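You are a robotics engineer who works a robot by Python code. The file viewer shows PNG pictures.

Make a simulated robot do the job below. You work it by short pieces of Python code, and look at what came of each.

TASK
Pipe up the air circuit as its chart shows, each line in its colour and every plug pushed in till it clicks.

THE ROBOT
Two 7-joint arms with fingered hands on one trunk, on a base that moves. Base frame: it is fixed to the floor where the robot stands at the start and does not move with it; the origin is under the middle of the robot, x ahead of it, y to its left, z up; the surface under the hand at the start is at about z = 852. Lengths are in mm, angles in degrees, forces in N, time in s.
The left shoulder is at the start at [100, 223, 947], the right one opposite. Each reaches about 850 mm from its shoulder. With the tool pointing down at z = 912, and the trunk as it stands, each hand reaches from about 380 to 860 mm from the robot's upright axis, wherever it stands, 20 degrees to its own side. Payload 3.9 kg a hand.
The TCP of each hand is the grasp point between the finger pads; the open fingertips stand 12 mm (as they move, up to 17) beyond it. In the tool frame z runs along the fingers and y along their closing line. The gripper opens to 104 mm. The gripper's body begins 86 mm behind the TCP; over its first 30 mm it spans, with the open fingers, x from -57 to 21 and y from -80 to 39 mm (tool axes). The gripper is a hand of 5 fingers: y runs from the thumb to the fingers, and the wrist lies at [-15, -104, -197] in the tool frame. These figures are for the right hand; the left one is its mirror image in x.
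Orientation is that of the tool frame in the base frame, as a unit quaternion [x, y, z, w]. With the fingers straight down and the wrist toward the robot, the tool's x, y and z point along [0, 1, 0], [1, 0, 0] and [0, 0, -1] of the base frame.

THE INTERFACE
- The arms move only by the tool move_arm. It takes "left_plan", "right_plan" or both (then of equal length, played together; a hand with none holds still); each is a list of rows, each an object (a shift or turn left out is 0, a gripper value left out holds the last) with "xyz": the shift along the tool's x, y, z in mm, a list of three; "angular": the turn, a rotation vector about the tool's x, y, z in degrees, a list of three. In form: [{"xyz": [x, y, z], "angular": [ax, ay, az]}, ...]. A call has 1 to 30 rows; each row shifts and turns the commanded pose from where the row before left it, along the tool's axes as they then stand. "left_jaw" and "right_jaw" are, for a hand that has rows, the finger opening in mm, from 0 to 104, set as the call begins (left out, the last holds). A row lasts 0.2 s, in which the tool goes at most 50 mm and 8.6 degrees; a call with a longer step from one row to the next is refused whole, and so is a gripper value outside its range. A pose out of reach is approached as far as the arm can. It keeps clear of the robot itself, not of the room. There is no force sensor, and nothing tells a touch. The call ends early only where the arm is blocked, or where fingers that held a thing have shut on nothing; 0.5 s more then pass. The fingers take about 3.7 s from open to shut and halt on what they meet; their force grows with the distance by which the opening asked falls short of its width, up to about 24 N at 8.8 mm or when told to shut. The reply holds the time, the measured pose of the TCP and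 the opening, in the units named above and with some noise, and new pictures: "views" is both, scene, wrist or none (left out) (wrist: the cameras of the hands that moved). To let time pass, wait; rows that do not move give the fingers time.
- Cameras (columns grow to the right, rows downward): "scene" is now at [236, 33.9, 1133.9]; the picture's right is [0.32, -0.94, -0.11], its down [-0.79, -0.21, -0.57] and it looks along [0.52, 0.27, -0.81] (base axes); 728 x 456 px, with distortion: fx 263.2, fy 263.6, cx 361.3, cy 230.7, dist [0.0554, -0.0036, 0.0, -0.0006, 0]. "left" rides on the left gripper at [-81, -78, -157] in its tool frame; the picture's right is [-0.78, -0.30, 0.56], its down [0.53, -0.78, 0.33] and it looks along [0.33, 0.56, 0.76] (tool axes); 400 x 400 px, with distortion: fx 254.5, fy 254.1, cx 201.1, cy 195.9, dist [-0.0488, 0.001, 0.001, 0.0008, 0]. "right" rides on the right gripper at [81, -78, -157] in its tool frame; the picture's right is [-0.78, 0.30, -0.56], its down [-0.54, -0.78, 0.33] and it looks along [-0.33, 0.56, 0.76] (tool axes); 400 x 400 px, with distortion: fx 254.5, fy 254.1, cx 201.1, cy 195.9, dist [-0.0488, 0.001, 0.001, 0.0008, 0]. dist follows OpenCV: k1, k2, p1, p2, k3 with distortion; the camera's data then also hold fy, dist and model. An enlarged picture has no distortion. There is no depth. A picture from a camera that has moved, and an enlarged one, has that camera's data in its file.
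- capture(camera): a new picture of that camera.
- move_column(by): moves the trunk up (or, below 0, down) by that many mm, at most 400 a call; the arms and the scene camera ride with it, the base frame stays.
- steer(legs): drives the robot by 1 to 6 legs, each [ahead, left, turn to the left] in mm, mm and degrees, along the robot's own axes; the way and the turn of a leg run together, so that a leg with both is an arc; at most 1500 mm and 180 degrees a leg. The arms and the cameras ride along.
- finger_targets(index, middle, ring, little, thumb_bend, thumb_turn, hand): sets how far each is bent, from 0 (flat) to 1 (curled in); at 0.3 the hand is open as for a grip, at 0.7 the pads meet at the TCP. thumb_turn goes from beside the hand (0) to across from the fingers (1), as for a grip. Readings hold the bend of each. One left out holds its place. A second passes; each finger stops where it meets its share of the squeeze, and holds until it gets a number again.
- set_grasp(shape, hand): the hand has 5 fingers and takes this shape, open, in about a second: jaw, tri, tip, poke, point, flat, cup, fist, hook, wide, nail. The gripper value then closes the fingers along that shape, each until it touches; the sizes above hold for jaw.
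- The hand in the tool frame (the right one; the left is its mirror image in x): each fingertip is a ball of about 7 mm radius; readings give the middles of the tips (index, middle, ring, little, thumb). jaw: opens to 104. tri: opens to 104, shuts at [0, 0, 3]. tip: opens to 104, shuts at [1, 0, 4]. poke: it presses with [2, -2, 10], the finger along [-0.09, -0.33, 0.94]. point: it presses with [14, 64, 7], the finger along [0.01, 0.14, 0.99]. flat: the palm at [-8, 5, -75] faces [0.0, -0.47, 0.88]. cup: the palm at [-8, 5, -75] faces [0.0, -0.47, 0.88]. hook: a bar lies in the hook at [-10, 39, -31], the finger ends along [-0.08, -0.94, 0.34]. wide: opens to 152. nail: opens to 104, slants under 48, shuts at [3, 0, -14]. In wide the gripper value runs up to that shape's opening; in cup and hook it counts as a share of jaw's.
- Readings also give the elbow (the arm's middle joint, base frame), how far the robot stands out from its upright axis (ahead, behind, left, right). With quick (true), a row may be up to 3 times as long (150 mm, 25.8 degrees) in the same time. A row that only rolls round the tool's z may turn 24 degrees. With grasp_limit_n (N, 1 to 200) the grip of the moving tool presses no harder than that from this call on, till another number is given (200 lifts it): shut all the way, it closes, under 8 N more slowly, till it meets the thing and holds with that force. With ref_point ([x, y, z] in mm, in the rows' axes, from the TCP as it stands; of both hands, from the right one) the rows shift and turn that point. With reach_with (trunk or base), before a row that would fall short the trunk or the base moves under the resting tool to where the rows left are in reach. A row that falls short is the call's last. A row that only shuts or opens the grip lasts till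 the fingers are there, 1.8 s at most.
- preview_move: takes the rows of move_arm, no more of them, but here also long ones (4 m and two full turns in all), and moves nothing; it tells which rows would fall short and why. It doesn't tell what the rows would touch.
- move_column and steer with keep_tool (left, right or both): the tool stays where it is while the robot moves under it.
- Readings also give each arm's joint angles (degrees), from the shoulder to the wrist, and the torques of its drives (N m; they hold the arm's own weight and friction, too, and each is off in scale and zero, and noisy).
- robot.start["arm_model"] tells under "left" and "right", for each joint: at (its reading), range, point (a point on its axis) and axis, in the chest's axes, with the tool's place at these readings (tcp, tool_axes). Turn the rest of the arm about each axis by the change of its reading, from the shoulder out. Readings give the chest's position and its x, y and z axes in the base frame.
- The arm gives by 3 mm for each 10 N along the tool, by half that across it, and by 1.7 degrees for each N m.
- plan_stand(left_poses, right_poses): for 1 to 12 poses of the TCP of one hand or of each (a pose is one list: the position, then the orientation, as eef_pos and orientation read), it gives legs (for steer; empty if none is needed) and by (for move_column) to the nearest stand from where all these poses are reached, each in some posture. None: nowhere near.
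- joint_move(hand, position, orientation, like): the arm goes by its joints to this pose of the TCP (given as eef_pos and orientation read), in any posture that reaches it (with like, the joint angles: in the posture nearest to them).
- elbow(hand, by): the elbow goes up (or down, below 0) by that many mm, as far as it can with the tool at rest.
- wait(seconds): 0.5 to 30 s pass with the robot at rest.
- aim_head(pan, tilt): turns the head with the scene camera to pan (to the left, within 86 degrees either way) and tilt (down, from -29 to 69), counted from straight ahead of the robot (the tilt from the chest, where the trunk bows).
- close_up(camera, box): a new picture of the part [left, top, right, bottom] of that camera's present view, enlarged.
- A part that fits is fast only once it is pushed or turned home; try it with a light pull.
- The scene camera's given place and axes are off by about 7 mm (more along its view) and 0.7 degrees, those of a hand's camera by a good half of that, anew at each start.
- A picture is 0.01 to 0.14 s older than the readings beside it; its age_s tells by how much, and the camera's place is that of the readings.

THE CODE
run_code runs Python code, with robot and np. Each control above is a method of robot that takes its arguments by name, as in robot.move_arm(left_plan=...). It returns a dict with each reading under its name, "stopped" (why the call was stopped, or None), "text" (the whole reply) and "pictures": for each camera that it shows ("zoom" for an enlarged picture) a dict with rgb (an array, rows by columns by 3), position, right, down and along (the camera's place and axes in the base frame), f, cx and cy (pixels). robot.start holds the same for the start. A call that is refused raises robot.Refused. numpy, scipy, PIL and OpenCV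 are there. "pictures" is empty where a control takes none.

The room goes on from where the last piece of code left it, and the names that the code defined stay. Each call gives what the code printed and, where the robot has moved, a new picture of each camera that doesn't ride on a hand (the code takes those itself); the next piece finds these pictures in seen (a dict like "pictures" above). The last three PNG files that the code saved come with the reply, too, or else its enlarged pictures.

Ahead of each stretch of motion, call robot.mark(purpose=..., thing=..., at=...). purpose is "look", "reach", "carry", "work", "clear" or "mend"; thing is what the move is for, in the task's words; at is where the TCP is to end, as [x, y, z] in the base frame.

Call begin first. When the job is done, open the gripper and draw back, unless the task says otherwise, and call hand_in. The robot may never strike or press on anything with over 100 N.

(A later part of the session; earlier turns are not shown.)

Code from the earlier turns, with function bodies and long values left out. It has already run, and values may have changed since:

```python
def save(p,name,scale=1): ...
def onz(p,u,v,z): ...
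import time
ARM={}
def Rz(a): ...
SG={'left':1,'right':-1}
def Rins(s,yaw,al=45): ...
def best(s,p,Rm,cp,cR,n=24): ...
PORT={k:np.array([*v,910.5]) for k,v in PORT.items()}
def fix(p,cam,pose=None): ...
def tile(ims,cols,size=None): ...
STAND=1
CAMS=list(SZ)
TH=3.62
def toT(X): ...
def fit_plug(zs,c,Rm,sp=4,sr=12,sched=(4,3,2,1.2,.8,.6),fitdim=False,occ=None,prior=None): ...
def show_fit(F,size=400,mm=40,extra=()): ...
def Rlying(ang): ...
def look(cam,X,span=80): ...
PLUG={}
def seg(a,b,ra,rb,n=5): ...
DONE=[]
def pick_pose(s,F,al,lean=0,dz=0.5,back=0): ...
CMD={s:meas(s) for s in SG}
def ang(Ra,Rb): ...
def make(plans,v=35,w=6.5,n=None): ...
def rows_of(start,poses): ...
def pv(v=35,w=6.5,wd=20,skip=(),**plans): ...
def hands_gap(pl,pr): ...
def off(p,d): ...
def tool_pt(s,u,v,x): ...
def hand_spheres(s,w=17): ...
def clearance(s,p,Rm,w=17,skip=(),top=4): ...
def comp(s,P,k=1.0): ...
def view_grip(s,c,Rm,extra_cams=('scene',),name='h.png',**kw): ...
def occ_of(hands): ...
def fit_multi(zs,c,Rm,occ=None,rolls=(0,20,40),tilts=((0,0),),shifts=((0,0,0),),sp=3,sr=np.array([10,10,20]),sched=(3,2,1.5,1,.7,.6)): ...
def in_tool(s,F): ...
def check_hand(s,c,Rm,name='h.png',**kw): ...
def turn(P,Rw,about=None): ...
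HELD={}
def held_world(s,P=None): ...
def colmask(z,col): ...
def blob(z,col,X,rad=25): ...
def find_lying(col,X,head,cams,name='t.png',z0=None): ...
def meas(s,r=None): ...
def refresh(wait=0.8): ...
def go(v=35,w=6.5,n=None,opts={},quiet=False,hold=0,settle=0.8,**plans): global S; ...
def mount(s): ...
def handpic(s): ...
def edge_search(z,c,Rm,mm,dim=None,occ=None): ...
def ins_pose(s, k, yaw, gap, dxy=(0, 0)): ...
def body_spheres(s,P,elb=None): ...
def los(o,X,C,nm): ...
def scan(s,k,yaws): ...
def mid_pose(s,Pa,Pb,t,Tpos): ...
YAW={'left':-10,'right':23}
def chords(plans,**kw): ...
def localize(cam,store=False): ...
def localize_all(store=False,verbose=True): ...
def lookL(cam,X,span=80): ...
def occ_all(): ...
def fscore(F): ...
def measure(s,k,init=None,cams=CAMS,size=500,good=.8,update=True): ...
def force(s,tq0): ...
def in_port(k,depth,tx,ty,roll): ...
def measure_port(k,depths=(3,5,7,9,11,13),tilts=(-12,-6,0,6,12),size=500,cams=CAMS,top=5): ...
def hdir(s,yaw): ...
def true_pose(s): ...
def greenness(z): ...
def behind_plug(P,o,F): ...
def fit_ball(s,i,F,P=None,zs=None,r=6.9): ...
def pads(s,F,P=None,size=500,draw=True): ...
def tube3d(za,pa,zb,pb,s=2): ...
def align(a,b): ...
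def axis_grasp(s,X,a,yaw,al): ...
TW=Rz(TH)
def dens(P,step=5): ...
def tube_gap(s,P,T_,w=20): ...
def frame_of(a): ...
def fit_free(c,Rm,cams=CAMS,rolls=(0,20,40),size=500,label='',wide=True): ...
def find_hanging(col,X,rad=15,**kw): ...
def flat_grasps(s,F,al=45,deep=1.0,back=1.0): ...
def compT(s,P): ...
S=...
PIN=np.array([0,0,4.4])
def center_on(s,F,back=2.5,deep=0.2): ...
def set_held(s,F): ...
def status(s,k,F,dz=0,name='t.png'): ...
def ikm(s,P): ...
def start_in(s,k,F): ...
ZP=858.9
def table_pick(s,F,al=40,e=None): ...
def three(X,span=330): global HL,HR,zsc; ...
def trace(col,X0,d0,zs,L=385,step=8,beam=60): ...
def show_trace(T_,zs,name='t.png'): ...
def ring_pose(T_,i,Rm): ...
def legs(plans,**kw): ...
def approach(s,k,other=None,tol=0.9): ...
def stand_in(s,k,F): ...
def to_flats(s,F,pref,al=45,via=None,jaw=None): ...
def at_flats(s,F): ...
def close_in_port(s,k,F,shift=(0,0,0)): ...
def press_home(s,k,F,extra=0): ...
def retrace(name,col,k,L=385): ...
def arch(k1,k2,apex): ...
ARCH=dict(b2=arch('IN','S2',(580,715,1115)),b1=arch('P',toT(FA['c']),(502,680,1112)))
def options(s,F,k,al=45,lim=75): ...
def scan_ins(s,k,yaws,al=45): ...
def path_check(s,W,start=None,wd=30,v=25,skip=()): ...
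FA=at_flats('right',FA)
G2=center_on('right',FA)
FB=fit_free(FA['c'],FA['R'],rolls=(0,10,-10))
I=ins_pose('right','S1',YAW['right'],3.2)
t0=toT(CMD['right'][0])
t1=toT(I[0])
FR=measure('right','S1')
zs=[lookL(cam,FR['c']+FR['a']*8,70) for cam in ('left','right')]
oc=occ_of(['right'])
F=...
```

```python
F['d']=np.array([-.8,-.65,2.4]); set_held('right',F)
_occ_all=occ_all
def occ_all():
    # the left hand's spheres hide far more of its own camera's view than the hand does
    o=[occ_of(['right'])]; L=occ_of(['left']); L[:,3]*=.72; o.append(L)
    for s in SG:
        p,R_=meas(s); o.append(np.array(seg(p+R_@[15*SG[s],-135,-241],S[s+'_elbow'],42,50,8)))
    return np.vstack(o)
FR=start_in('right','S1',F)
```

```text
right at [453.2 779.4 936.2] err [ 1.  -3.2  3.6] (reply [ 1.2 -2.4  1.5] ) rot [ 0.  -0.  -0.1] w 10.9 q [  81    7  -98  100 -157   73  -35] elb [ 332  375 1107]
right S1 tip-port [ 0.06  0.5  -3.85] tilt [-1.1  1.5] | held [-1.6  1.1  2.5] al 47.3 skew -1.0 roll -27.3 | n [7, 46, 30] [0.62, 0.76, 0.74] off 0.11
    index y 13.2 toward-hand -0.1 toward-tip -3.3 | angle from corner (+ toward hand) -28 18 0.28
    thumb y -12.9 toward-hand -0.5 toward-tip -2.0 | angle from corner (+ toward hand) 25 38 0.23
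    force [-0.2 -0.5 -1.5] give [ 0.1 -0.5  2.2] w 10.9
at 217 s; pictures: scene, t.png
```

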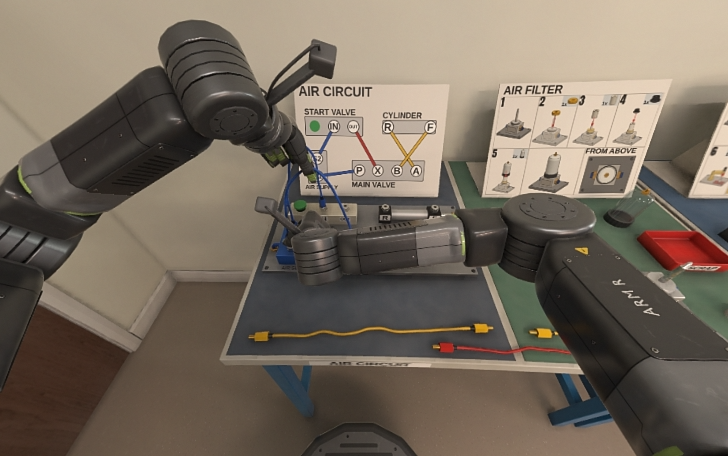

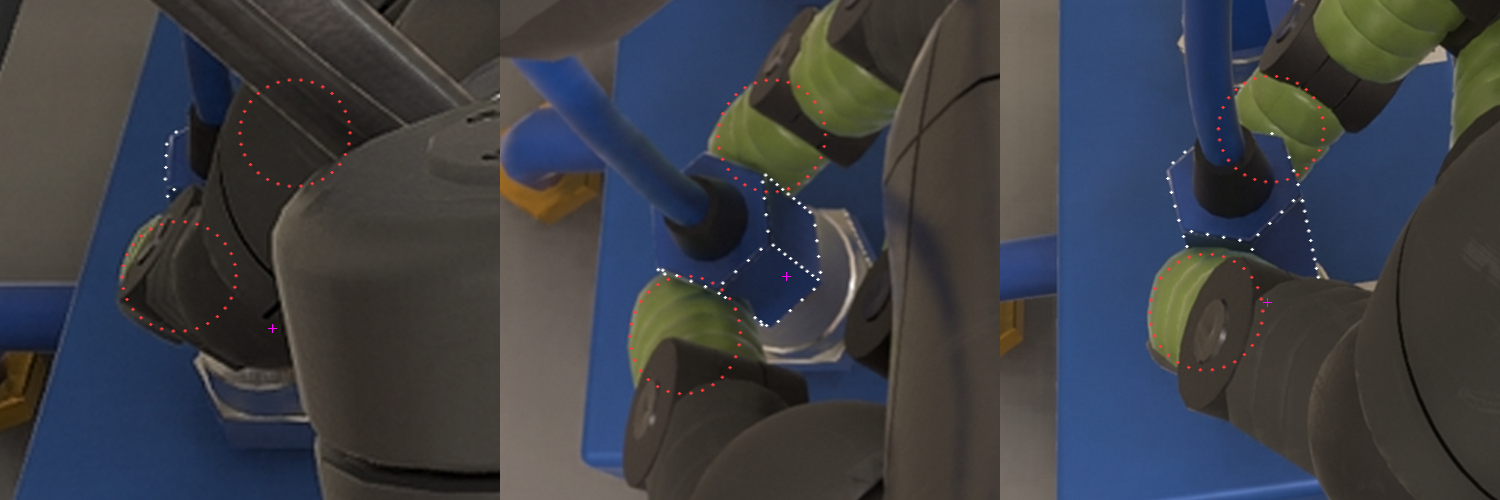

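```python
FR=press_home('right','S1',FR,0); print(FR['ok'])
```

```text
right S1 tip-port [ -1.65  -1.48 -14.44] tilt [-4.6 -1.8] | held [ 3.1  1.5 -3.1] al 43.0 skew -3.3 roll 29.5 | n [12, 47, 41] [0.53, 0.82, 0.75] off 0.1
    index y 13.2 toward-hand -0.2 toward-tip -2.7 | angle from corner (+ toward hand) 29 18 0.29
    thumb y -12.2 toward-hand -2.1 toward-tip -0.9 | angle from corner (+ toward hand) -39 40 0.21
    force [ -0.7   0.3 -10.2] give [ 0.8 -0.9  8. ] w 11.0
right S1 tip-port [ -0.08  -1.95 -14.4 ] tilt [ 1.2 -3.5] | held [-6.2  0.6  6.5] al 43.2 skew 2.7 roll -24.2 | n [4, 55, 44] [0.42, 0.75, 0.73] off 0.11
    index y 11.2 toward-hand -1.4 toward-tip -4.5 | angle from corner (+ toward hand) -31 12 0.16
    thumb y -13.2 toward-hand 0.3 toward-tip -3.4 | angle from corner (+ toward hand) 26 35 0.2
    force [-2.2 -1.7  6.9] give [-0.7  1.  -1.9] w 10.1
True
at 220 s; pictures: scene, t.png
```

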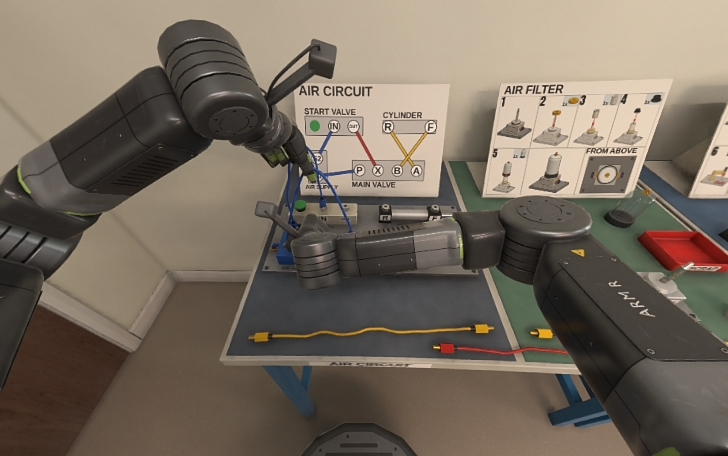

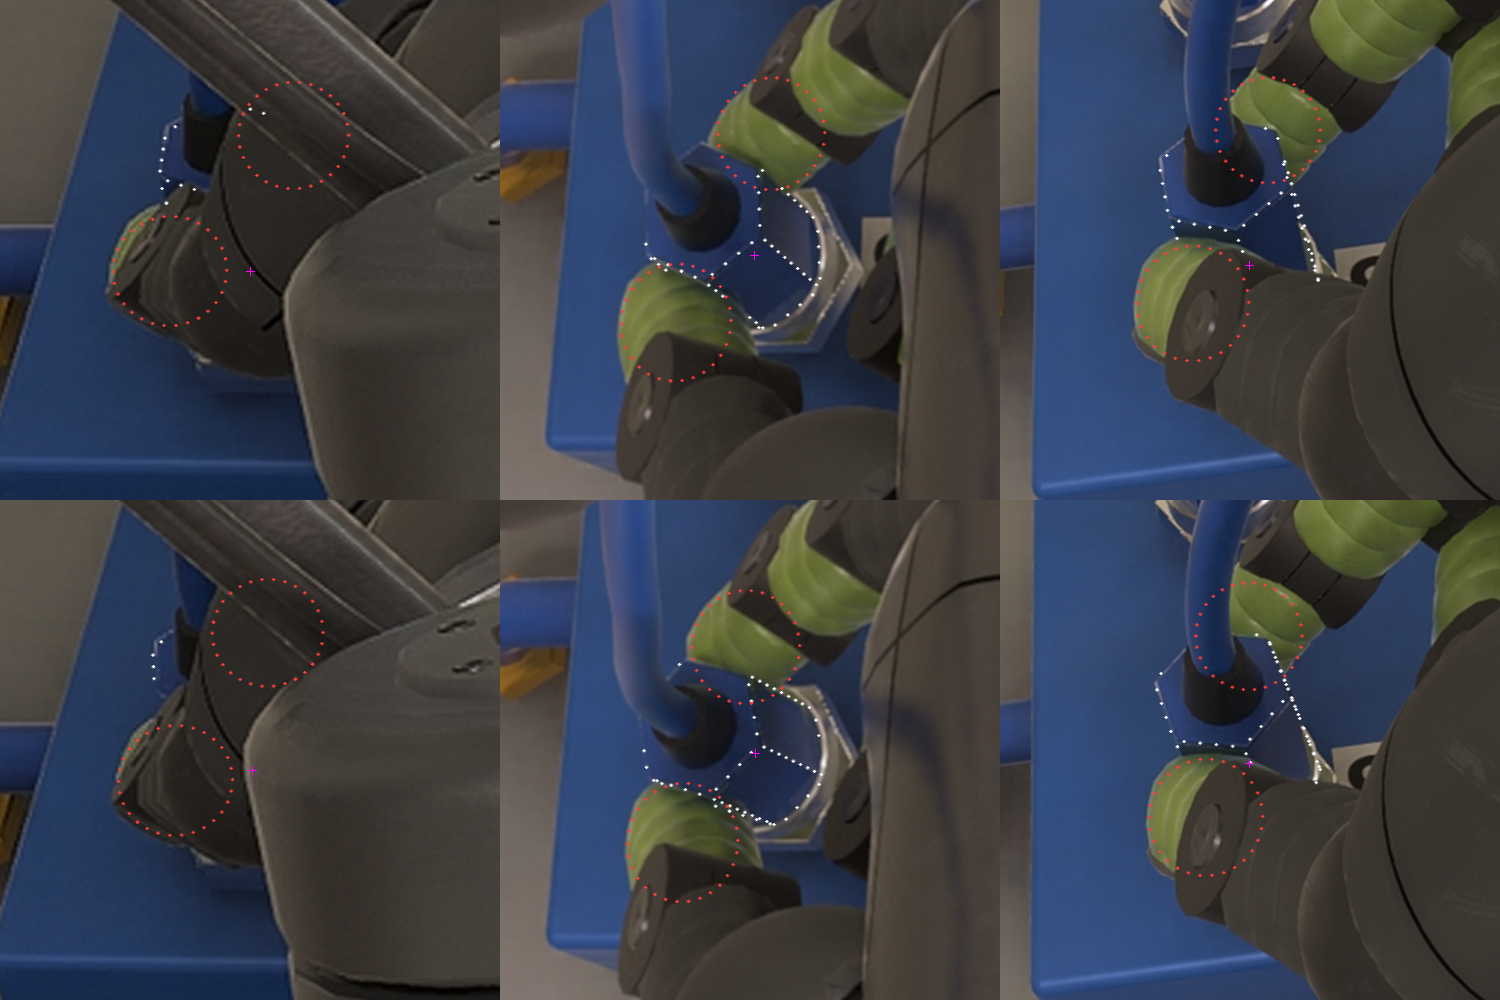

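```python
DONE.append('S1')
for s in SG: print(s,ARM[s]['at'],ARM[s]['rng'].tolist())
print(S['text'])
cp0=np.array(S['chest position']); cR0=np.array(S['chest axes']).T
print(toT(cp0))
print({k:(toT(v['c']).round(),) if isinstance(v,dict) else v for k,v in PLUG.items()})
```

```text
left [ 35.78 121.35  29.05  86.11 119.04 -97.35  11.25] [[-66.0, 170.0], [-23.0, 147.0], [-147.0, 147.0], [2.0, 144.0], [-164.0, 164.0], [-115.0, 115.0], [-172.0, 172.0]]
right [ 151.32    8.57  -67.84   82.91  -86.76  113.43 -103.83] [[-66.0, 170.0], [-23.0, 147.0], [-147.0, 147.0], [2.0, 144.0], [-164.0, 164.0], [-115.0, 115.0], [-172.0, 172.0]]
time: 220.2
left_eef_pos: [460.2, 711.3, 1102.8]
left_orientation: [0.538, 0.825, -0.096, 0.147]
left_gripper_width: 0.0
left_shape: tip
left_bend: [0.7, 1.0, 1.0, 1.0, 0.7, 1.0]
left_fingertips: [[-1.7, 3.0, 3.6], [7.4, -1.9, -59.1], [25.4, -4.5, -64.9], [36.9, -5.7, -71.1], [0.3, -5.9, 3.7]]
left_joint angles: [84.6, 32.9, -58.7, 114.4, 54.4, -101.5, 92.6]
left_joint torques: [15.71, 0.99, 6.24, -0.54, -0.85, 0.46, 0.14]
left_elbow: [243.7, 998.9, 1145.7]
right_eef_pos: [452.3, 782.3, 925.6]
right_orientation: [0.754, 0.542, 0.298, -0.222]
right_gripper_width: 10.1
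right_shape: tip
right_bend: [0.67, 1.0, 1.0, 1.0, 0.65, 1.0]
right_fingertips: [[1.6, 11.3, 4.1], [-9.6, -2.2, -59.3], [-25.4, -4.0, -65.6], [-37.6, -5.6, -69.6], [-1.7, -13.0, 2.3]]
right_joint angles: [80.6, 6.7, -98.1, 99.3, -158.0, 73.2, -34.9]
right_joint torques: [19.15, -1.68, 10.36, 1.76, -1.33, -0.27, 0.16]
right_elbow: [334.2, 375.3, 1103.9]
right joints allow a turn about the tool's z of: [70.0, -10.0]
trunk travel left (down, up): [-289.0, 102.0]
robot x, y, heading: [-26.9, 587.9, 4.6]
stands out: [530.0, 373.0, 463.0, 295.0]
chest position: [-42.8, 589.1, 1173.4]
chest axes: [[0.996, 0.079, -0.0424], [-0.0792, 0.9969, -0.0014], [0.0422, 0.0048, 0.9991]]
head pan, tilt: [0.0, 45.0]
[  -5.52  590.63 1173.4 ]
{'b2L': (array([722., 771., 859.]),), 'b2R': (array([724., 344., 859.]),), 'b1L': (array([415., 707., 861.]),), 'b1R': (array([464., 283., 859.]),), 'y1L': (array([314., 781., 861.]),), 'y1R': (array([338., 355., 861.]),), 'rL': (array([299., 430., 861.]),), 'rR': (array([298.,  -3., 861.]),), 'y2L': (array([333., 238., 861.]),)}
at 220 s; pictures: none, as the robot has not moved
```

```python
def Tp(*x): return TW@np.array(x,float)
def margin_at(s,P,st,n=8):
    # st: T x, T y, heading rel. T, trunk dz
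    Rr=Rz(st[2]+TH-4.6); cp=Tp(st[0],st[1],0)+Rr@(cp0-[-26.9,587.9,0])+[0,0,st[3]]; b=best(s,*P,cp,Rr@cR0,n=n)[0]
    return b[0] if b else -1
def insP(k,yaw,al=45,z=12): Rm=Rins('right',TH+yaw,al); return PORT[k]+[0,0,z]-Rm@PIN,Rm
def pickset(x,y,head):
    Fp=dict(c=Tp(x,y,ZP),a=Rlying(head)[:,2])
    return [('right',pick_pose('right',Fp,40)),('right',(Tp(x+40,y+150,965),Rins('right',TH+5,40))),('left',(Tp(x+20,y+290,1010),Rins('left',TH-10,55)))]
SETS=dict(redpick=pickset(298,0,-86),y1pick=pickset(338,353,-83),
 red=[('right',insP('X',16)),('right',insP('X',-14)),('right',insP('OUT',22)),('left',(Tp(580,600,1120),Rins('left',TH-35,70)))],
 ya=[('right',insP('A',26)),('right',insP('A',-4)),('right',insP('R',22)),('left',(Tp(580,485,1120),Rins('left',TH-35,70)))],
 yb=[('right',insP('F',20)),('right',insP('F',-10)),('right',insP('B',-50)),('left',(Tp(570,440,1120),Rins('left',TH+10,70)))])
t=time.time()
for nm,xs,ys in (('redpick',(-160,-110,-60,0),(100,200,300,400)),('red',(-30,10,50),(350,420,490,560))):
    print(nm)
    for x in xs: print('  x',x,[(y,[margin_at(s,P,(x,y,0,0)) for s,P in SETS[nm]]) for y in ys])
print(time.time()-t)
```

```text
redpick
  x -160 [(100, [19, 30, 33]), (200, [20, 34, 29]), (300, [16, 37, 32]), (400, [11, 14, 40])]
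  x -110 [(100, [17, 22, 22]), (200, [16, 23, 18]), (300, [15, 26, 21]), (400, [8, 26, 30])]
  x -60 [(100, [16, 17, 12]), (200, [13, 13, 8]), (300, [9, 16, 11]), (400, [5, 26, 21])]
  x 0 [(100, [14, 6, 1]), (200, [6, 2, -1]), (300, [-1, 6, 0]), (400, [-1, 16, 11])]
red
  x -30 [(350, [28, 15, -1, 37]), (420, [39, 10, -1, 28]), (490, [48, 9, -1, 43]), (560, [33, 12, 10, 45])]
  x 10 [(350, [31, 13, -1, 34]), (420, [43, 8, -1, 34]), (490, [50, 5, 9, 42]), (560, [47, 7, 15, 52])]
  x 50 [(350, [29, 11, -1, 32]), (420, [32, 6, 18, 49]), (490, [40, 2, 21, 50]), (560, [37, 3, 17, 38])]
1.614454984664917
at 220 s; pictures: none, as the robot has not moved
```

```python
sc=fix(robot.capture(camera='scene')['pictures']['scene'],'scene')
for uv in ((1103,850),(1097,828),(1300,815),(1245,850),(620,835),(720,847)): print(uv,toT(onz(sc,uv[0]/2,uv[1]/2,0)).round(),toT(onz(sc,uv[0]/2,uv[1]/2,200)).round())
for nm,xs,ys,hs in (('red',(0,25),(440,500,560),(0,12)),('ya',(0,25),(330,390,450,510),(0,12)),('yb',(0,25),(270,330,390,450),(0,12)),('y1pick',(-100,-50,0),(440,520,600),(0,12))):
    print(nm)
    for hd_ in hs:
        for x in xs: print('  h',hd_,'x',x,[(y,[margin_at(s,P,(x,y,hd_,0)) for s,P in SETS[nm]]) for y in ys])
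print('trunk +100')
for x in (-100,-50,0): print('  x',x,[(y,[margin_at(s,P,(x,y,0,100)) for s,P in SETS['redpick']]) for y in (100,200,300,400)])
```

```text
(1103, 850) [ 317. -201.    0.] [287. -86. 200.]
(1097, 828) [ 353. -207.    0.] [319. -92. 200.]
(1300, 815) [ 399. -635.    0.] [ 358. -458.  200.]
(1245, 850) [ 333. -484.   -0.] [ 301. -328.  200.]
(620, 835) [312. 802.   0.] [283. 770. 200.]
(720, 847) [294. 589.   0.] [268. 589. 200.]
red
  h 0 x 0 [(440, [45, 7, -1, 4]), (500, [52, 6, 0, 36]), (560, [44, 9, 1, 37])]
  h 0 x 25 [(440, [40, 6, 8, 45]), (500, [46, 4, 11, 31]), (560, [43, 6, 9, 37])]
  h 12 x 0 [(440, [35, 4, 19, 42]), (500, [40, 2, 19, 35]), (560, [38, 5, 15, 31])]
  h 12 x 25 [(440, [31, 3, 30, 34]), (500, [35, 0, 27, 42]), (560, [33, 2, 22, 36])]
ya
  h 0 x 0 [(330, [30, 13, -1, 46]), (390, [22, 17, 8, 37]), (450, [17, 22, 13, 47]), (510, [19, 30, 0, 41])]
  h 0 x 25 [(330, [39, 10, 8, 38]), (390, [29, 14, 11, 45]), (450, [19, 20, 9, 39]), (510, [17, 26, 18, 45])]
  h 12 x 0 [(330, [46, 8, 19, 29]), (390, [33, 11, 18, 35]), (450, [21, 19, 15, 27]), (510, [11, 26, 17, 22])]
  h 12 x 25 [(330, [44, 5, 30, 42]), (390, [41, 9, 27, 41]), (450, [26, 17, 22, 33]), (510, [15, 19, 16, 25])]
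yb
  h 0 x 0 [(270, [10, 26, 2, 45]), (330, [5, 27, 11, 48]), (390, [1, 31, 19, 45]), (450, [18, 38, 21, 40])]
  h 0 x 25 [(270, [16, 21, 2, 30]), (330, [13, 22, 10, 38]), (390, [17, 25, 19, 45]), (450, [19, 32, 22, 41])]
  h 12 x 0 [(270, [23, 17, 13, 37]), (330, [18, 18, 21, 45]), (390, [15, 22, 25, 37]), (450, [7, 29, 21, 25])]
  h 12 x 25 [(270, [32, 14, 12, 50]), (330, [26, 15, 20, 48]), (390, [18, 19, 24, 35]), (450, [16, 24, 21, 31])]
y1pick
  h 0 x -100 [(440, [19, 26, 29]), (520, [19, 30, 25]), (600, [20, 31, 25])]
  h 0 x -50 [(440, [17, 20, 19]), (520, [16, 20, 15]), (600, [15, 20, 15])]
  h 0 x 0 [(440, [15, 14, 10]), (520, [12, 10, 5]), (600, [7, 10, 5])]
  h 12 x -100 [(440, [16, 22, 40]), (520, [14, 20, 36]), (600, [14, 21, 36])]
  h 12 x -50 [(440, [15, 14, 29]), (520, [12, 10, 25]), (600, [7, 11, 25])]
  h 12 x 0 [(440, [14, 5, 19]), (520, [7, 1, 14]), (600, [-1, 2, 14])]
trunk +100
  x -100 [(100, [15, 16, 24]), (200, [15, 30, 20]), (300, [8, 33, 23]), (400, [9, 28, 32])]
  x -50 [(100, [12, 11, 14]), (200, [14, 21, 10]), (300, [12, 24, 13]), (400, [7, 28, 23])]
  x 0 [(100, [9, 7, 6]), (200, [7, 13, 1]), (300, [14, 16, 5]), (400, [5, 25, 15])]
at 220 s; pictures: none, as the robot has not moved
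```

```python
def base_now():
    b=S['robot x, y, heading']; t=toT(np.array([b[0],b[1],0.])); return np.array([t[0],t[1],b[2]-TH])
def ride(P,st_from,st_to):
    # pose P held at stand st_from ends here when the base goes to st_to
    Rr=Rz(st_to[2]-st_from[2]); return Tp(*st_to[:2],0)+Rr@(P[0]-Tp(*st_from[:2],0)),Rr@P[1]
ST=base_now(); STP=np.array([-110,280,ST[2]]); print(ST)
Fp=dict(c=Tp(298,0,ZP),a=Rlying(-86)[:,2])
HOV=ride(off(pick_pose('right',Fp,40),(0,0,50)),STP,ST)
LRDY=ride((Tp(290,380,1110),Rins('left',TH+8,60)),STP,ST)
P0=off(CMD['right'],(0,0,-3.5)); L0=CMD['left']
WR=[off(P0,24*hdir('right',-22)+[-3,0,6]),mid_pose('right',P0,HOV,.03,(452,690,945)),mid_pose('right',P0,HOV,.25,(420,570,950)),HOV]
WL=[off(L0,(0,5,35)),mid_pose('left',L0,LRDY,.3,(478,686,1160)),mid_pose('left',L0,LRDY,.7,(435,688,1150)),LRDY]
print(toT(HOV[0]),toT(LRDY[0]))
def path2(start={},wd={'left':40,'right':30},skip=(),v=35,w=6.5,**plans):
    old=dict(CMD); CMD.update(start); M=make(plans,v=v,w=w)
    r=robot.preview_move(**{s+'_plan':rows_of(old[s],M[s]) for s in M}); print(r['text'][:400]); CMD.update(old); n=len(list(M.values())[0])
    for i in range(n):
        Q={s:(M[s][i] if s in M else start.get(s,CMD[s])) for s in SG}
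        print(i,*[(s[0],toT(Q[s][0]).round().astype(int).tolist(),clearance(s,*Q[s],wd[s],skip,top=1)[0] if s=='right' else '',[(nm,*tube_gap(s,Q[s],T_,wd[s])) for nm,T_ in ARCH.items() if tube_gap(s,Q[s],T_,wd[s])[0]<25]) for s in M],hands_gap(Q['left'],Q['right'])[0])
path2(start=dict(right=P0),right=WR,left=WL)
```

```text
[ 10.27 588.43   0.98]
[418.25 311.25 912.77] [ 410.27  688.43 1110.  ]
every row is in reach
left fingertips at the last pose, as now bent (base frame): [[370.0, 709.0, 1107.0], [357.0, 747.0, 1157.0], [351.0, 765.0, 1155.0], [347.0, 777.0, 1153.0], [361.0, 710.0, 1106.0]]
right fingertips at the last pose, as now bent (base frame): [[410.0, 334.0, 910.0], [395.0, 366.0, 965.0], [393.0, 358.0, 980.0], [393.0, 352.0, 992.0], [386.0, 331.0, 914.0]]
0 ('r', [495, 741, 928], ('index/S1', 3.7), [('b1', 14, 'thumb')]) ('l', [502, 681, 1108], '', [('b1', 15, 'mid')]) 54
1 ('r', [479, 720, 935], ('index/S1', 23.2), []) ('l', [502, 682, 1116], '', [('b1', 17, 'thumb')]) 59
2 ('r', [456, 697, 944], ('ring/P', 40.4), []) ('l', [502, 684, 1125], '', [('b1', 18, 'thumb')]) 76
3 ('r', [442, 666, 947], ('index/P', 37.8), []) ('l', [502, 685, 1135], '', [('b1', 23, 'thumb')]) 90
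4 ('r', [432, 634, 949], ('index/P', 40.4), []) ('l', [500, 685, 1145], '', []) 103
5 ('r', [424, 601, 950], ('index/P', 50.9), []) ('l', [494, 685, 1152], '', []) 112
6 ('r', [420, 568, 950], ('index/main', 65.8), []) ('l', [486, 686, 1158], '', []) 120
7 ('r', [418, 539, 950], ('index/main', 66.8), []) ('l', [476, 686, 1160], '', []) 122
8 ('r', [416, 510, 948], ('index/main', 67.2), []) ('l', [466, 687, 1159], '', []) 124
9 ('r', [415, 483, 947], ('index/main', 66.8), []) ('l', [457, 687, 1157], '', []) 129
10 ('r', [414, 456, 944], ('index/main', 65.6), []) ('l', [447, 687, 1155], '', []) 134
11 ('r', [413, 430, 941], ('index/main', 63.3), []) ('l', [438, 688, 1151], '', []) 142
12 ('r', [413, 404, 937], ('index/main', 60.1), []) ('l', [429, 688, 1146], '', []) 153
13 ('r', [413, 380, 932], ('index/main', 58.7), []) ('l', [423, 688, 1139], '', []) 165
14 ('r', [414, 357, 927], ('index/board', 58.7), []) ('l', [418, 688, 1130], '', []) 178
15 ('r', [415, 336, 921], ('index/board', 52.2), []) ('l', [414, 688, 1121], '', []) 194
16 ('r', [417, 319, 916], ('index/board', 46.5), []) ('l', [411, 688, 1114], '', []) 202
17 ('r', [418, 311, 913], ('index/board', 44.4), []) ('l', [410, 688, 1110], '', []) 202
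at 220 s; pictures: scene
```

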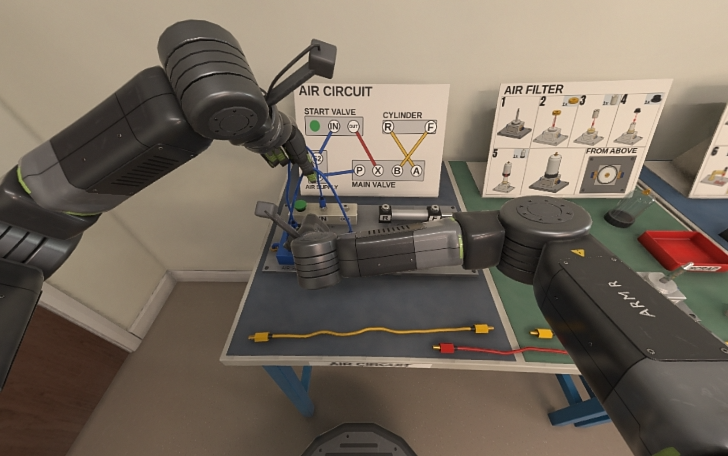

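```python
robot.mark(purpose='clear',thing='blue line S1-P',at=WR[0][0].round().tolist())
go(right=[P0],left=[off(L0,(0,0,1))],n=1,hold=2,opts=dict(right_jaw=30,left_jaw=40),settle=0,quiet=True)
robot.mark(purpose='reach',thing='red line',at=HOV[0].round().tolist())
go(right=WR,left=WL)
localize_all(); three(Tp(540,690,990),420)
for k in DONE: measure_port(k,depths=(9,11,13),tilts=(0,),cams=['scene','left'],top=2)
```

```text
right at [398.8 334.9 915.6] err [ 1.  -2.1  2.8] (reply [ 2.4 -1.9  1.5] ) rot [-0.1  0.2  0.1] w 30.0 q [ 106   43 -127  130 -140   98 -100] elb [ 274  178 1222]
left at [ 366.3  711.3 1110.7] err [ 0.3 -1.6  0.7] (reply [-0.7  0.   0.6] ) rot [ 0.2 -0.  -0. ] w 39.6 q [ 79  48 -50 134  66 -90  94] elb [ 184 1060 1134]
  scene {'X': 0.04, 'B': 0.01, 'A': 0.02, 'R': 0.04, 'F': 0.03}
  left {'OUT': 0.01, 'X': 0.12, 'B': 0.05, 'A': 0.03, 'R': 0.02, 'F': 0.01}
  right {'A': 0.0}
IN tip-port [ -2.04  -0.29 -13.67] tilt [-3.8 -0.2] corner heading(T) 51.2 n [68, 67] [0.82, 0.83]
S2 tip-port [  0.52  -1.63 -13.4 ] tilt [ 1.6 -0.9] corner heading(T) 25.9 n [54, 4] [0.88, 0.04]
P tip-port [ -0.35   0.01 -14.65] tilt [-0.6 -0.2] corner heading(T) 26.7 n [67, 68] [0.88, 0.79]
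S1 tip-port [ -0.99  -0.61 -13.78] tilt [-1.1 -0.6] corner heading(T) 16.3 n [67, 67] [0.81, 0.03]
at 227 s; pictures: scene, z1.png, h.png
```

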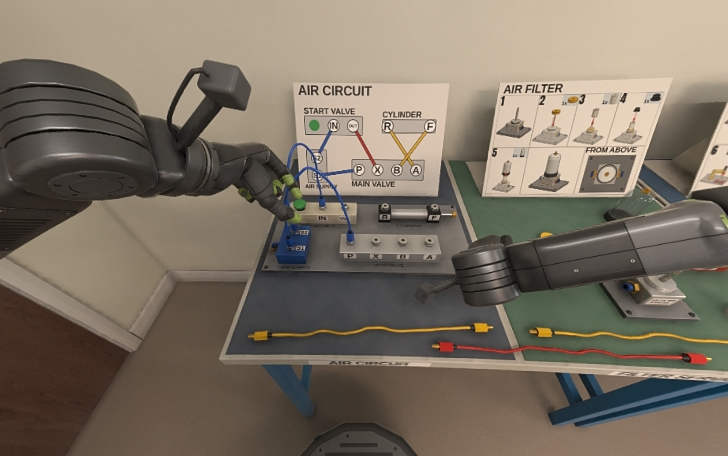

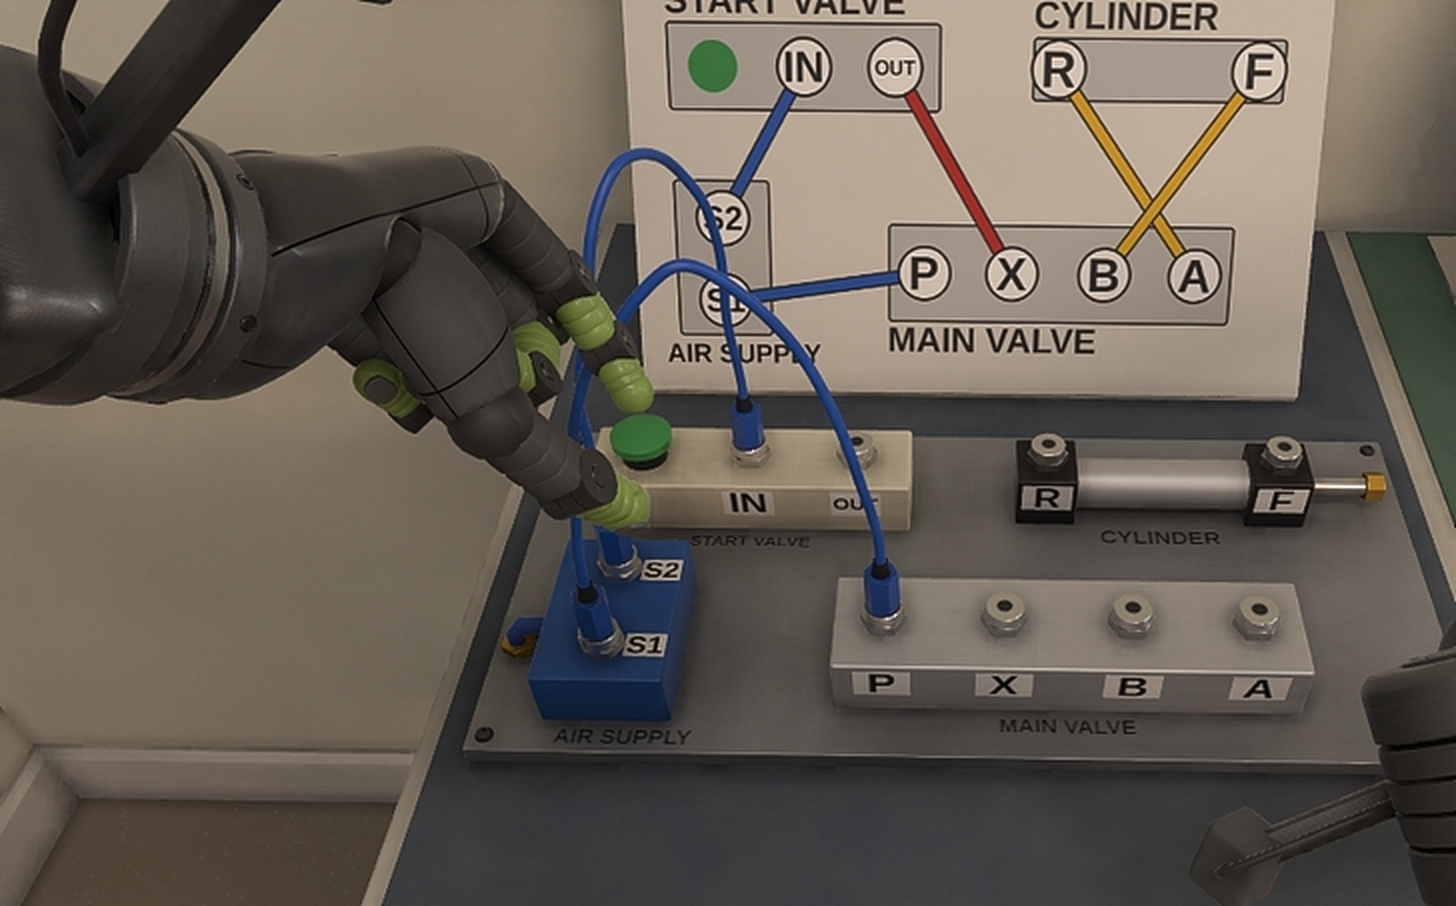

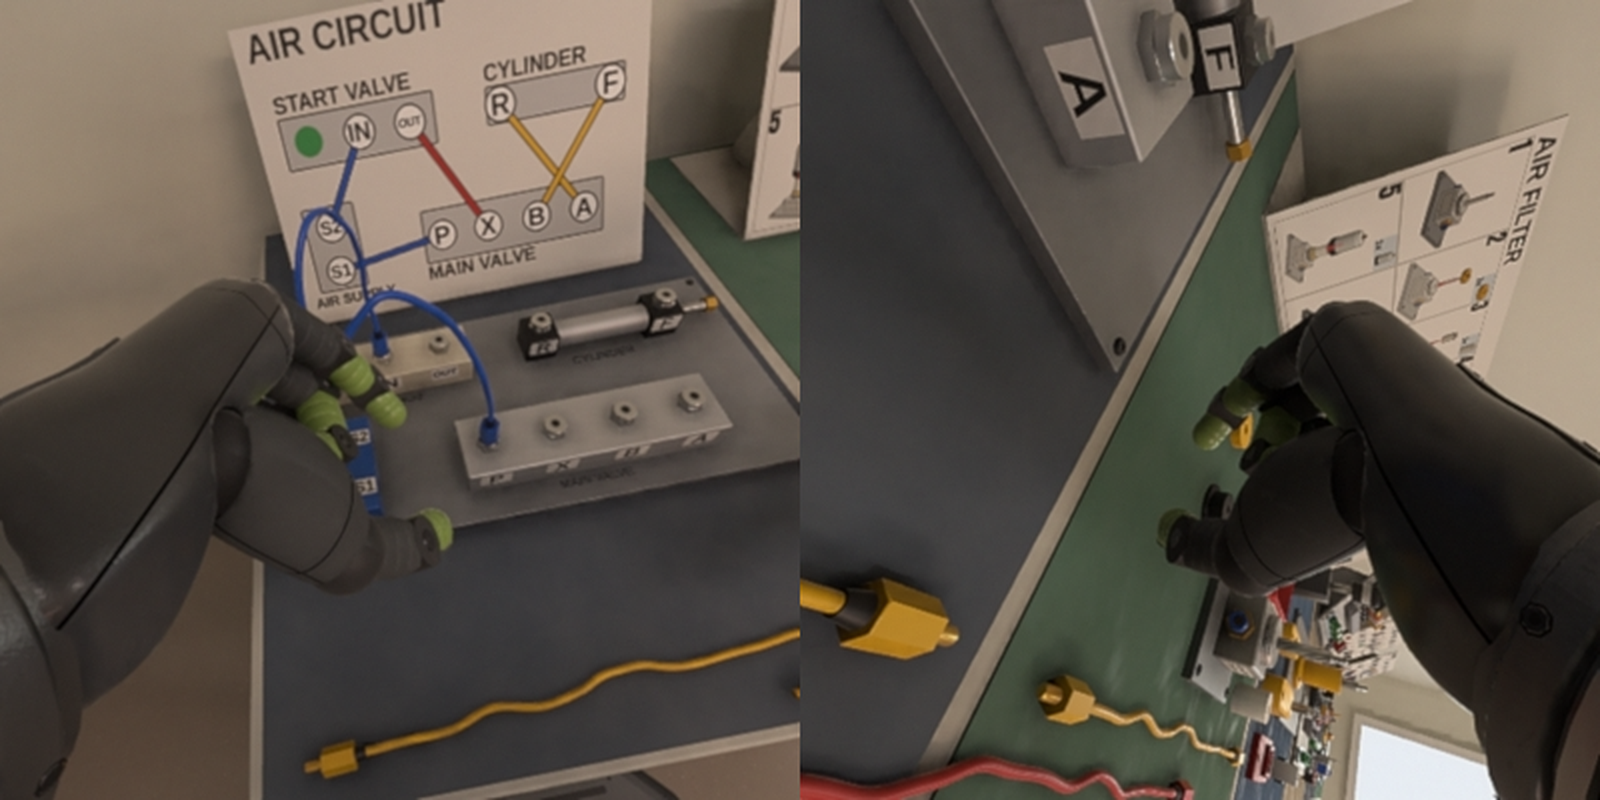

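```python
z=look('scene',Tp(298,0,ZP),100); Xr=onz(z,*blob(z,'r',Tp(298,0,ZP)),ZP); print(toT(Xr))
def drive(st,**kw):
    global S,STAND,cp0,cR0
    b0=base_now(); d=Rz(-b0[2])@np.array([st[0]-b0[0],st[1]-b0[1],0.]); dh=st[2]-b0[2]
    if abs(dh)>.3: d=Rz(-dh/2)@d*(np.radians(dh)/2)/np.sin(np.radians(dh)/2) if kw.pop('arc',False) else d
    else: dh=0
    e0={s:meas(s)[0]-CMD[s][0] for s in SG}
    S=robot.steer(legs=[[float(d[0]),float(d[1]),float(dh)]],**kw); STAND+=1; refresh(0.6); b1=base_now(); print('base',b1,S['stopped'])
    for s in SG:
        CMD[s]=ride(CMD[s],b0,b1); p,Rm=meas(s); print(s,toT(p).round(1),'err',(p-CMD[s][0]).round(1),'before',e0[s].round(1),'rot',round(ang(Rm,CMD[s][1]),2))
robot.mark(purpose='reach',thing='red line, right plug',at=(Xr+[0,0,50]).round().tolist())
drive(STP)
FR=find_lying('r',Xr,-86,['right'])
save(np.hstack([robot.capture(camera=c)['pictures'][c]['rgb'] for c in SG]),'h.png',2)
```

```text
[297.15  -4.83 858.9 ]
base [-110.23  277.01    1.08] None
left [ 291.2  374.5 1109.7] err [ 1.8 -3.1 -0.3] before [ 0.3 -1.6  0.7] rot 0.31
right [301.6  -4.2 916. ] err [ 3.6 -4.5  3.3] before [ 1.  -2.1  2.8] rot 0.14
plug [298.98  18.84 858.93] T [299.58  -0.07 858.93] head -87.3 [0.9] [ 0.02 -0.01]
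at 229 s; pictures: scene, t.png, h.png
```

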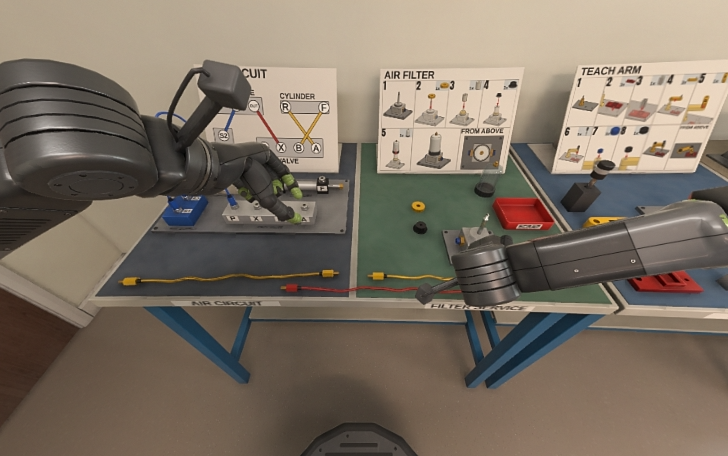

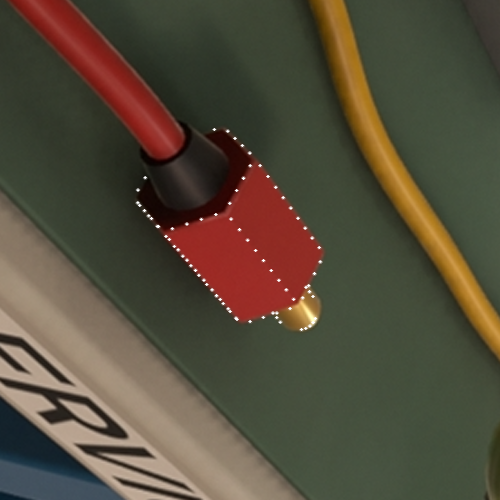

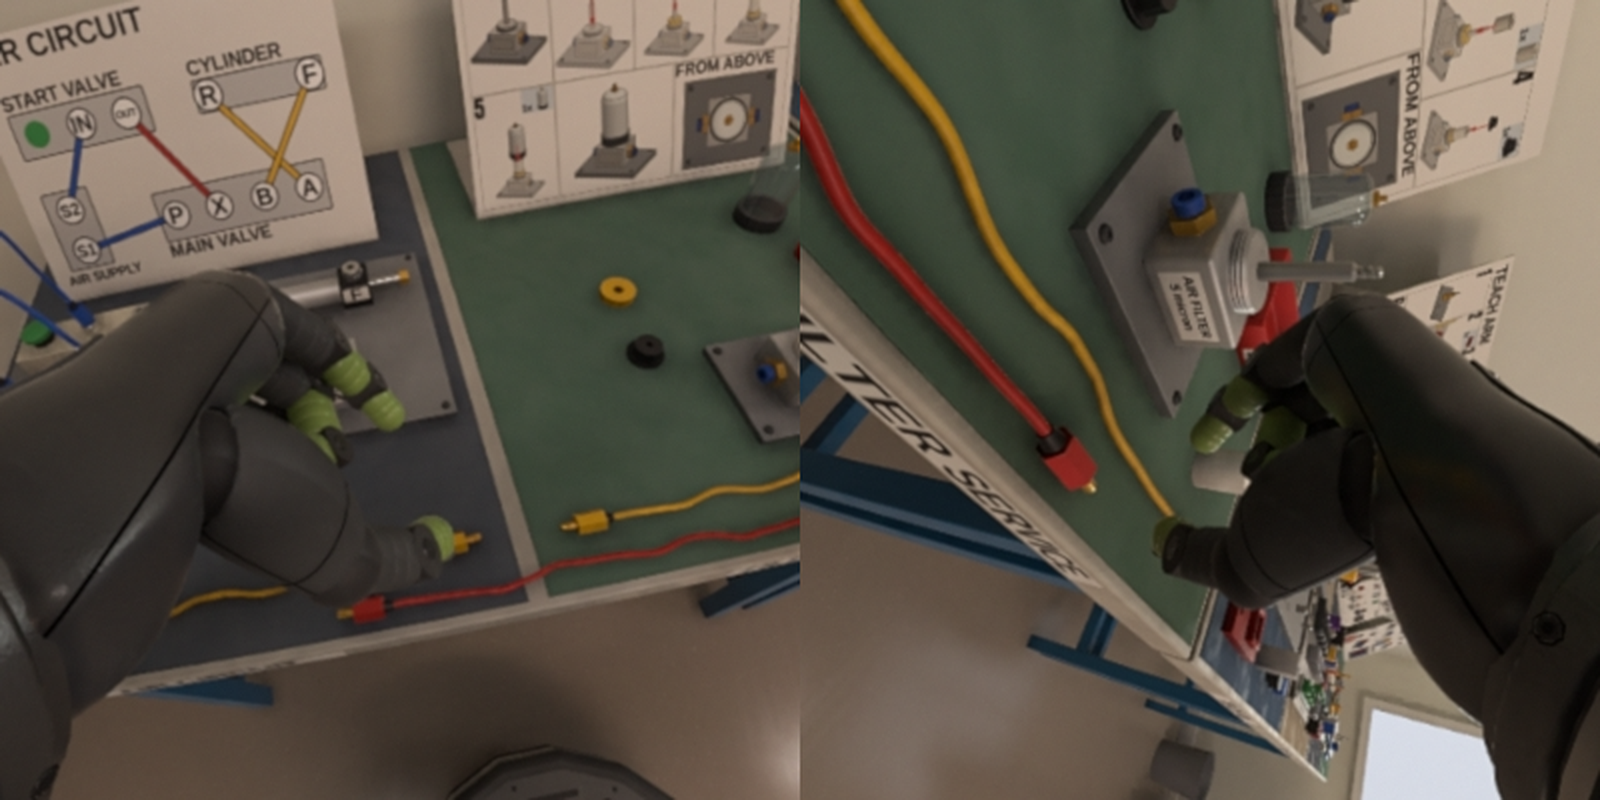

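```python
z=FR['zs'][0]; m=colmask(z,'y'); vv,uu=np.nonzero(m); Q=np.array([toT(onz(z,u,v,854.2)) for u,v in zip(uu[::7],vv[::7])]); Q=Q[Q[:,0]>315]
for y in (-20,-10,0,10,20,30): 
    q=Q[abs(Q[:,1]-y)<4]
    if len(q): print(y,q[:,0].mean().round(1))
S_=robot.preview_move(right_plan=[dict(xyz=[0,0,0])],left_plan=[dict(xyz=[0,0,0])]); print(S_['text'])
for s in SG:
    p,Rm=meas(s); print(s,(np.array(S[s+'_fingertips'])@Rm.T+p).round(1)[[0,4]],(np.array(S[s+'_fingertips'])@CMD[s][1].T+CMD[s][0]).round(1)[[0,4]])
```

```text
-20 335.3
-10 338.1
0 340.8
10 341.8
20 341.2
every row is in reach
left fingertips at the last pose, as now bent (base frame): [[294.0, 397.0, 1107.0], [257.0, 423.0, 1148.0], [250.0, 440.0, 1146.0], [247.0, 453.0, 1147.0], [240.0, 387.0, 1108.0]]
right fingertips at the last pose, as now bent (base frame): [[322.0, 15.0, 912.0], [294.0, 40.0, 956.0], [292.0, 32.0, 973.0], [290.0, 27.0, 985.0], [277.0, 13.0, 912.0]]
left [[ 293.8  395.8 1106.8]
 [ 239.   384.7 1107.6]] [[ 292.   398.9 1107. ]
 [ 237.2  387.8 1107.9]]
right [[323.1  14.2 912.1]
 [278.7  10.7 914.6]] [[319.5  18.7 908.8]
 [275.   15.2 911.3]]
at 229 s; pictures: scene
```

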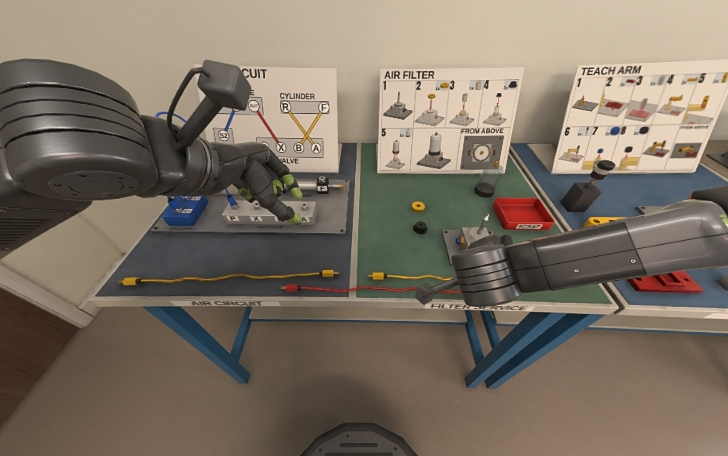

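```python
CMD['right']=(meas('right')[0]-[1.2,-1.8,2.2],meas('right')[1]); CMD['left']=(meas('left')[0]-[0,-1.6,0.3],meas('left')[1])
def drive(st,**kw):
    global S,STAND
    b0=base_now(); d=Rz(-b0[2])@np.array([st[0]-b0[0],st[1]-b0[1],0.]); dh=st[2]-b0[2]
    if abs(dh)<.4: dh=0
    else: d=Rz(-dh/2)@d*(np.radians(dh)/2)/np.sin(np.radians(dh)/2)
    rel={s:(meas(s)[1].T@(CMD[s][0]-meas(s)[0]),meas(s)[1].T@CMD[s][1]) for s in SG}
    S=robot.steer(legs=[[float(d[0]),float(d[1]),float(dh)]],**kw); STAND+=1; refresh(0.6); print('base',base_now(),S['stopped'])
    for s in SG:
        p,Rm=meas(s); CMD[s]=(p+Rm@rel[s][0],Rm@rel[s][1]); print(s,toT(p).round(1))
robot.mark(purpose='reach',thing='red line, right plug',at=FR['c'].round().tolist())
print(table_pick('right',FR,e=np.array([.7,-1.7,2.2])))
```

```text
right at [299.8  22.9 862.3] err [ 1.6 -0.5  4.5] (reply [ 0.8 -0.1  4.4] ) rot [-0.4 -0.7 -0.2] w 27.5 q [  98   38 -130  125 -145   99  -93] elb [ 194 -124 1187]
right at [301.1  23.3 864.1] err [ 2.9 -0.   6.3] (reply [ 2.5 -0.9  5.4] ) rot [-0.3 -0.9 -0.1] w 9.1 q [  98   38 -130  125 -145   99  -93] elb [ 193 -121 1184]
right at [298.5  21.3 880. ] err [ 0.4 -2.1  0.2] (reply [ 0.9 -0.4  0.2] ) rot [-0.   0.  -0.2] w 9.7 q [ 101   40 -128  127 -142   99  -95] elb [ 190 -125 1196]
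True
at 234 s; pictures: scene, t.png
```

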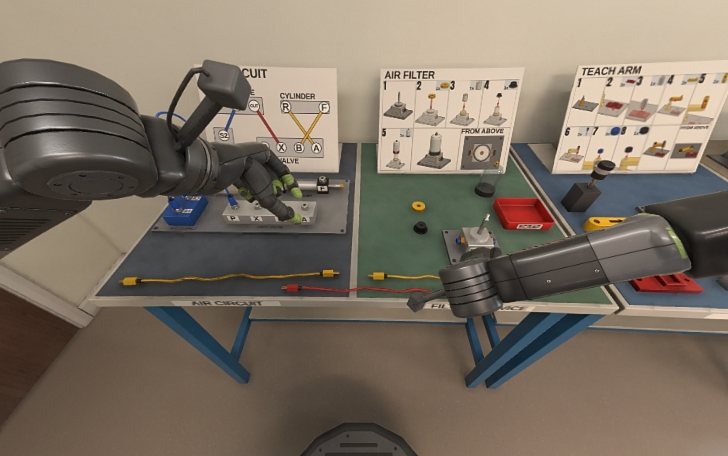

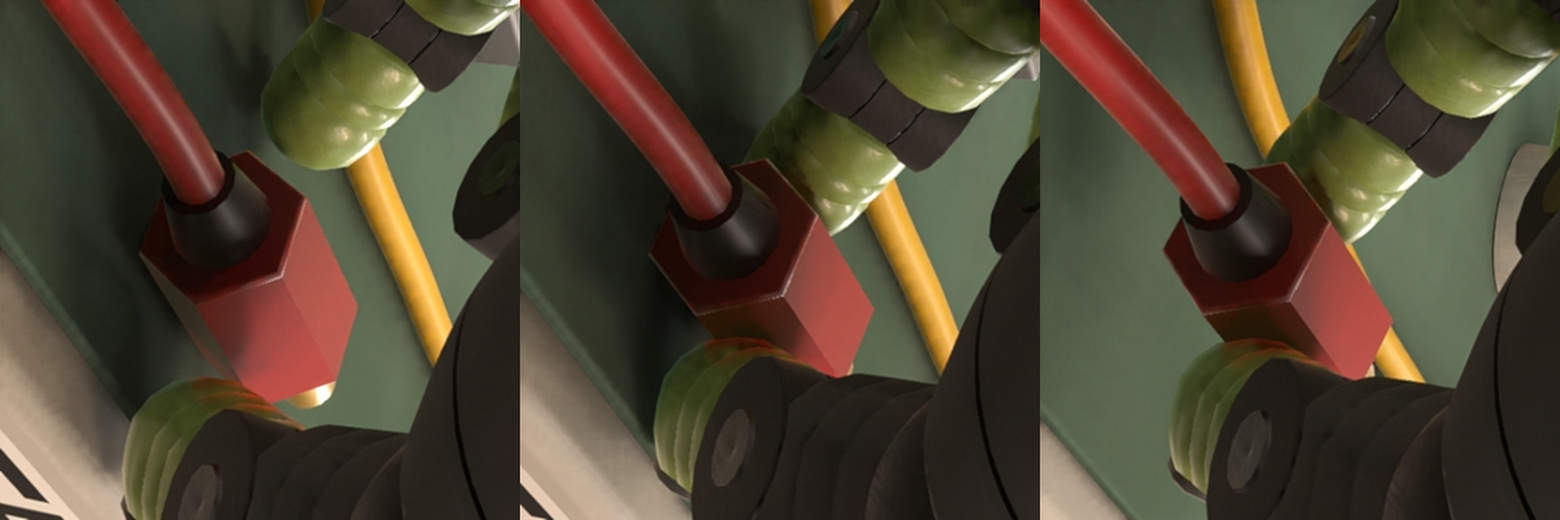

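```python
def fit_held(s='right',cams=('right',),tilts=((0,0),(8,0),(-8,0),(16,0),(-16,0)),rolls=(0,15,-15,30),L=False):
    c,Rm=held_world(s); zs=[z for z in ((lookL if L else look)(cam,c+Rm[:,2]*6) for cam in cams) if z is not None]
    F=fit_multi(zs,c,Rm,occ_all(),rolls=rolls,tilts=tilts); p,R_=meas(s); hd=(R_.T@(F['c']-p),R_.T@F['R']); a=hd[1][:,2]; yl=hd[1][1]
    print('held',hd[0].round(1),'al',np.degrees(np.arctan2(a[2],SG[s]*a[0])).round(1),'skew',np.degrees(np.arcsin(a[1])).round(1),'roll',((np.degrees(np.arctan2(yl[1],yl[0]))+30)%60-30).round(1),[int(e['vis'].sum()) for e in F['E']],F['score'])
    F['ims']=show_fit(F,500,32); F['hd']=hd; return F
Fh=fit_held(); pads('right',Fh,P=meas('right')); HELD['right']=Fh['hd']; im0=Fh['ims'][0]
P0=CMD['right']; U=(Tp(300,135,965),Rins('right',TH+5,42))
W=[mid_pose('right',P0,U,.45,(299,50,935)),U]
pv(right=W)
robot.mark(purpose='carry',thing='red line',at=U[0].round().tolist())
go(right=W,opts=dict(grasp_limit_n=8))
localize_all(); 
Fh=fit_held(cams=CAMS); pads('right',Fh,P=meas('right'))
three(Tp(300,280,930),460); save(tile([im0]+Fh['ims'],4),'t.png')
```

```text
held [ 0.2 -2.9  4.6] al 28.0 skew -5.9 roll -14.0 [42] [0.82]
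    index y 17.0 toward-hand 2.1 toward-tip -3.3 | angle from corner (+ toward hand) -7 14 0.41
    thumb y -14.0 toward-hand 0.8 toward-tip -0.2 | angle from corner (+ toward hand) 17 18 0.05
16 rows: every row is in reach
right fingertips at the last pose, as now bent (base frame): [[300.0, 159.0, 963.0], [295.0, 107.0, 995.0], [294.0, 90.0, 989.0], [295.0, 79.0, 984.0], [274.0, 153.0, 964.0]]
  right [('index/table', (22.7, 0)), ('thumb/table', (22.9, 0)), ('mid/table', (53.1, 0)), ('index/filter', (60.1, 14)), ('mid/filter', (61.3, 15))]
  hands apart (199, 'thumb', 'wrist')
right at [290.3 151.4 967.3] err [-0.6 -2.3  2.3] (reply [-0.7 -0.9  2.5] ) rot [-0.1 -0.1 -0. ] w 10.0 q [  98   75 -114  128 -116   17 -101] elb [  44 -254 1174]
  scene {'A': 0.05, 'F': 0.04}
  left {'F': 0.0}
  right {'X': 0.07, 'B': 0.15, 'A': 0.09, 'R': 0.11, 'F': 0.04}
held [ 0.9 -2.   5.4] al 27.9 skew 2.1 roll -12.8 [39, 44] [0.95, 0.95]
    index y 13.6 toward-hand -0.4 toward-tip 2.2 | angle from corner (+ toward hand) -14 15 0.07
    thumb y -14.3 toward-hand 0.4 toward-tip -0.6 | angle from corner (+ toward hand) 15 50 0.26
at 239 s; pictures: scene, z1.png, h.png, t.png
```

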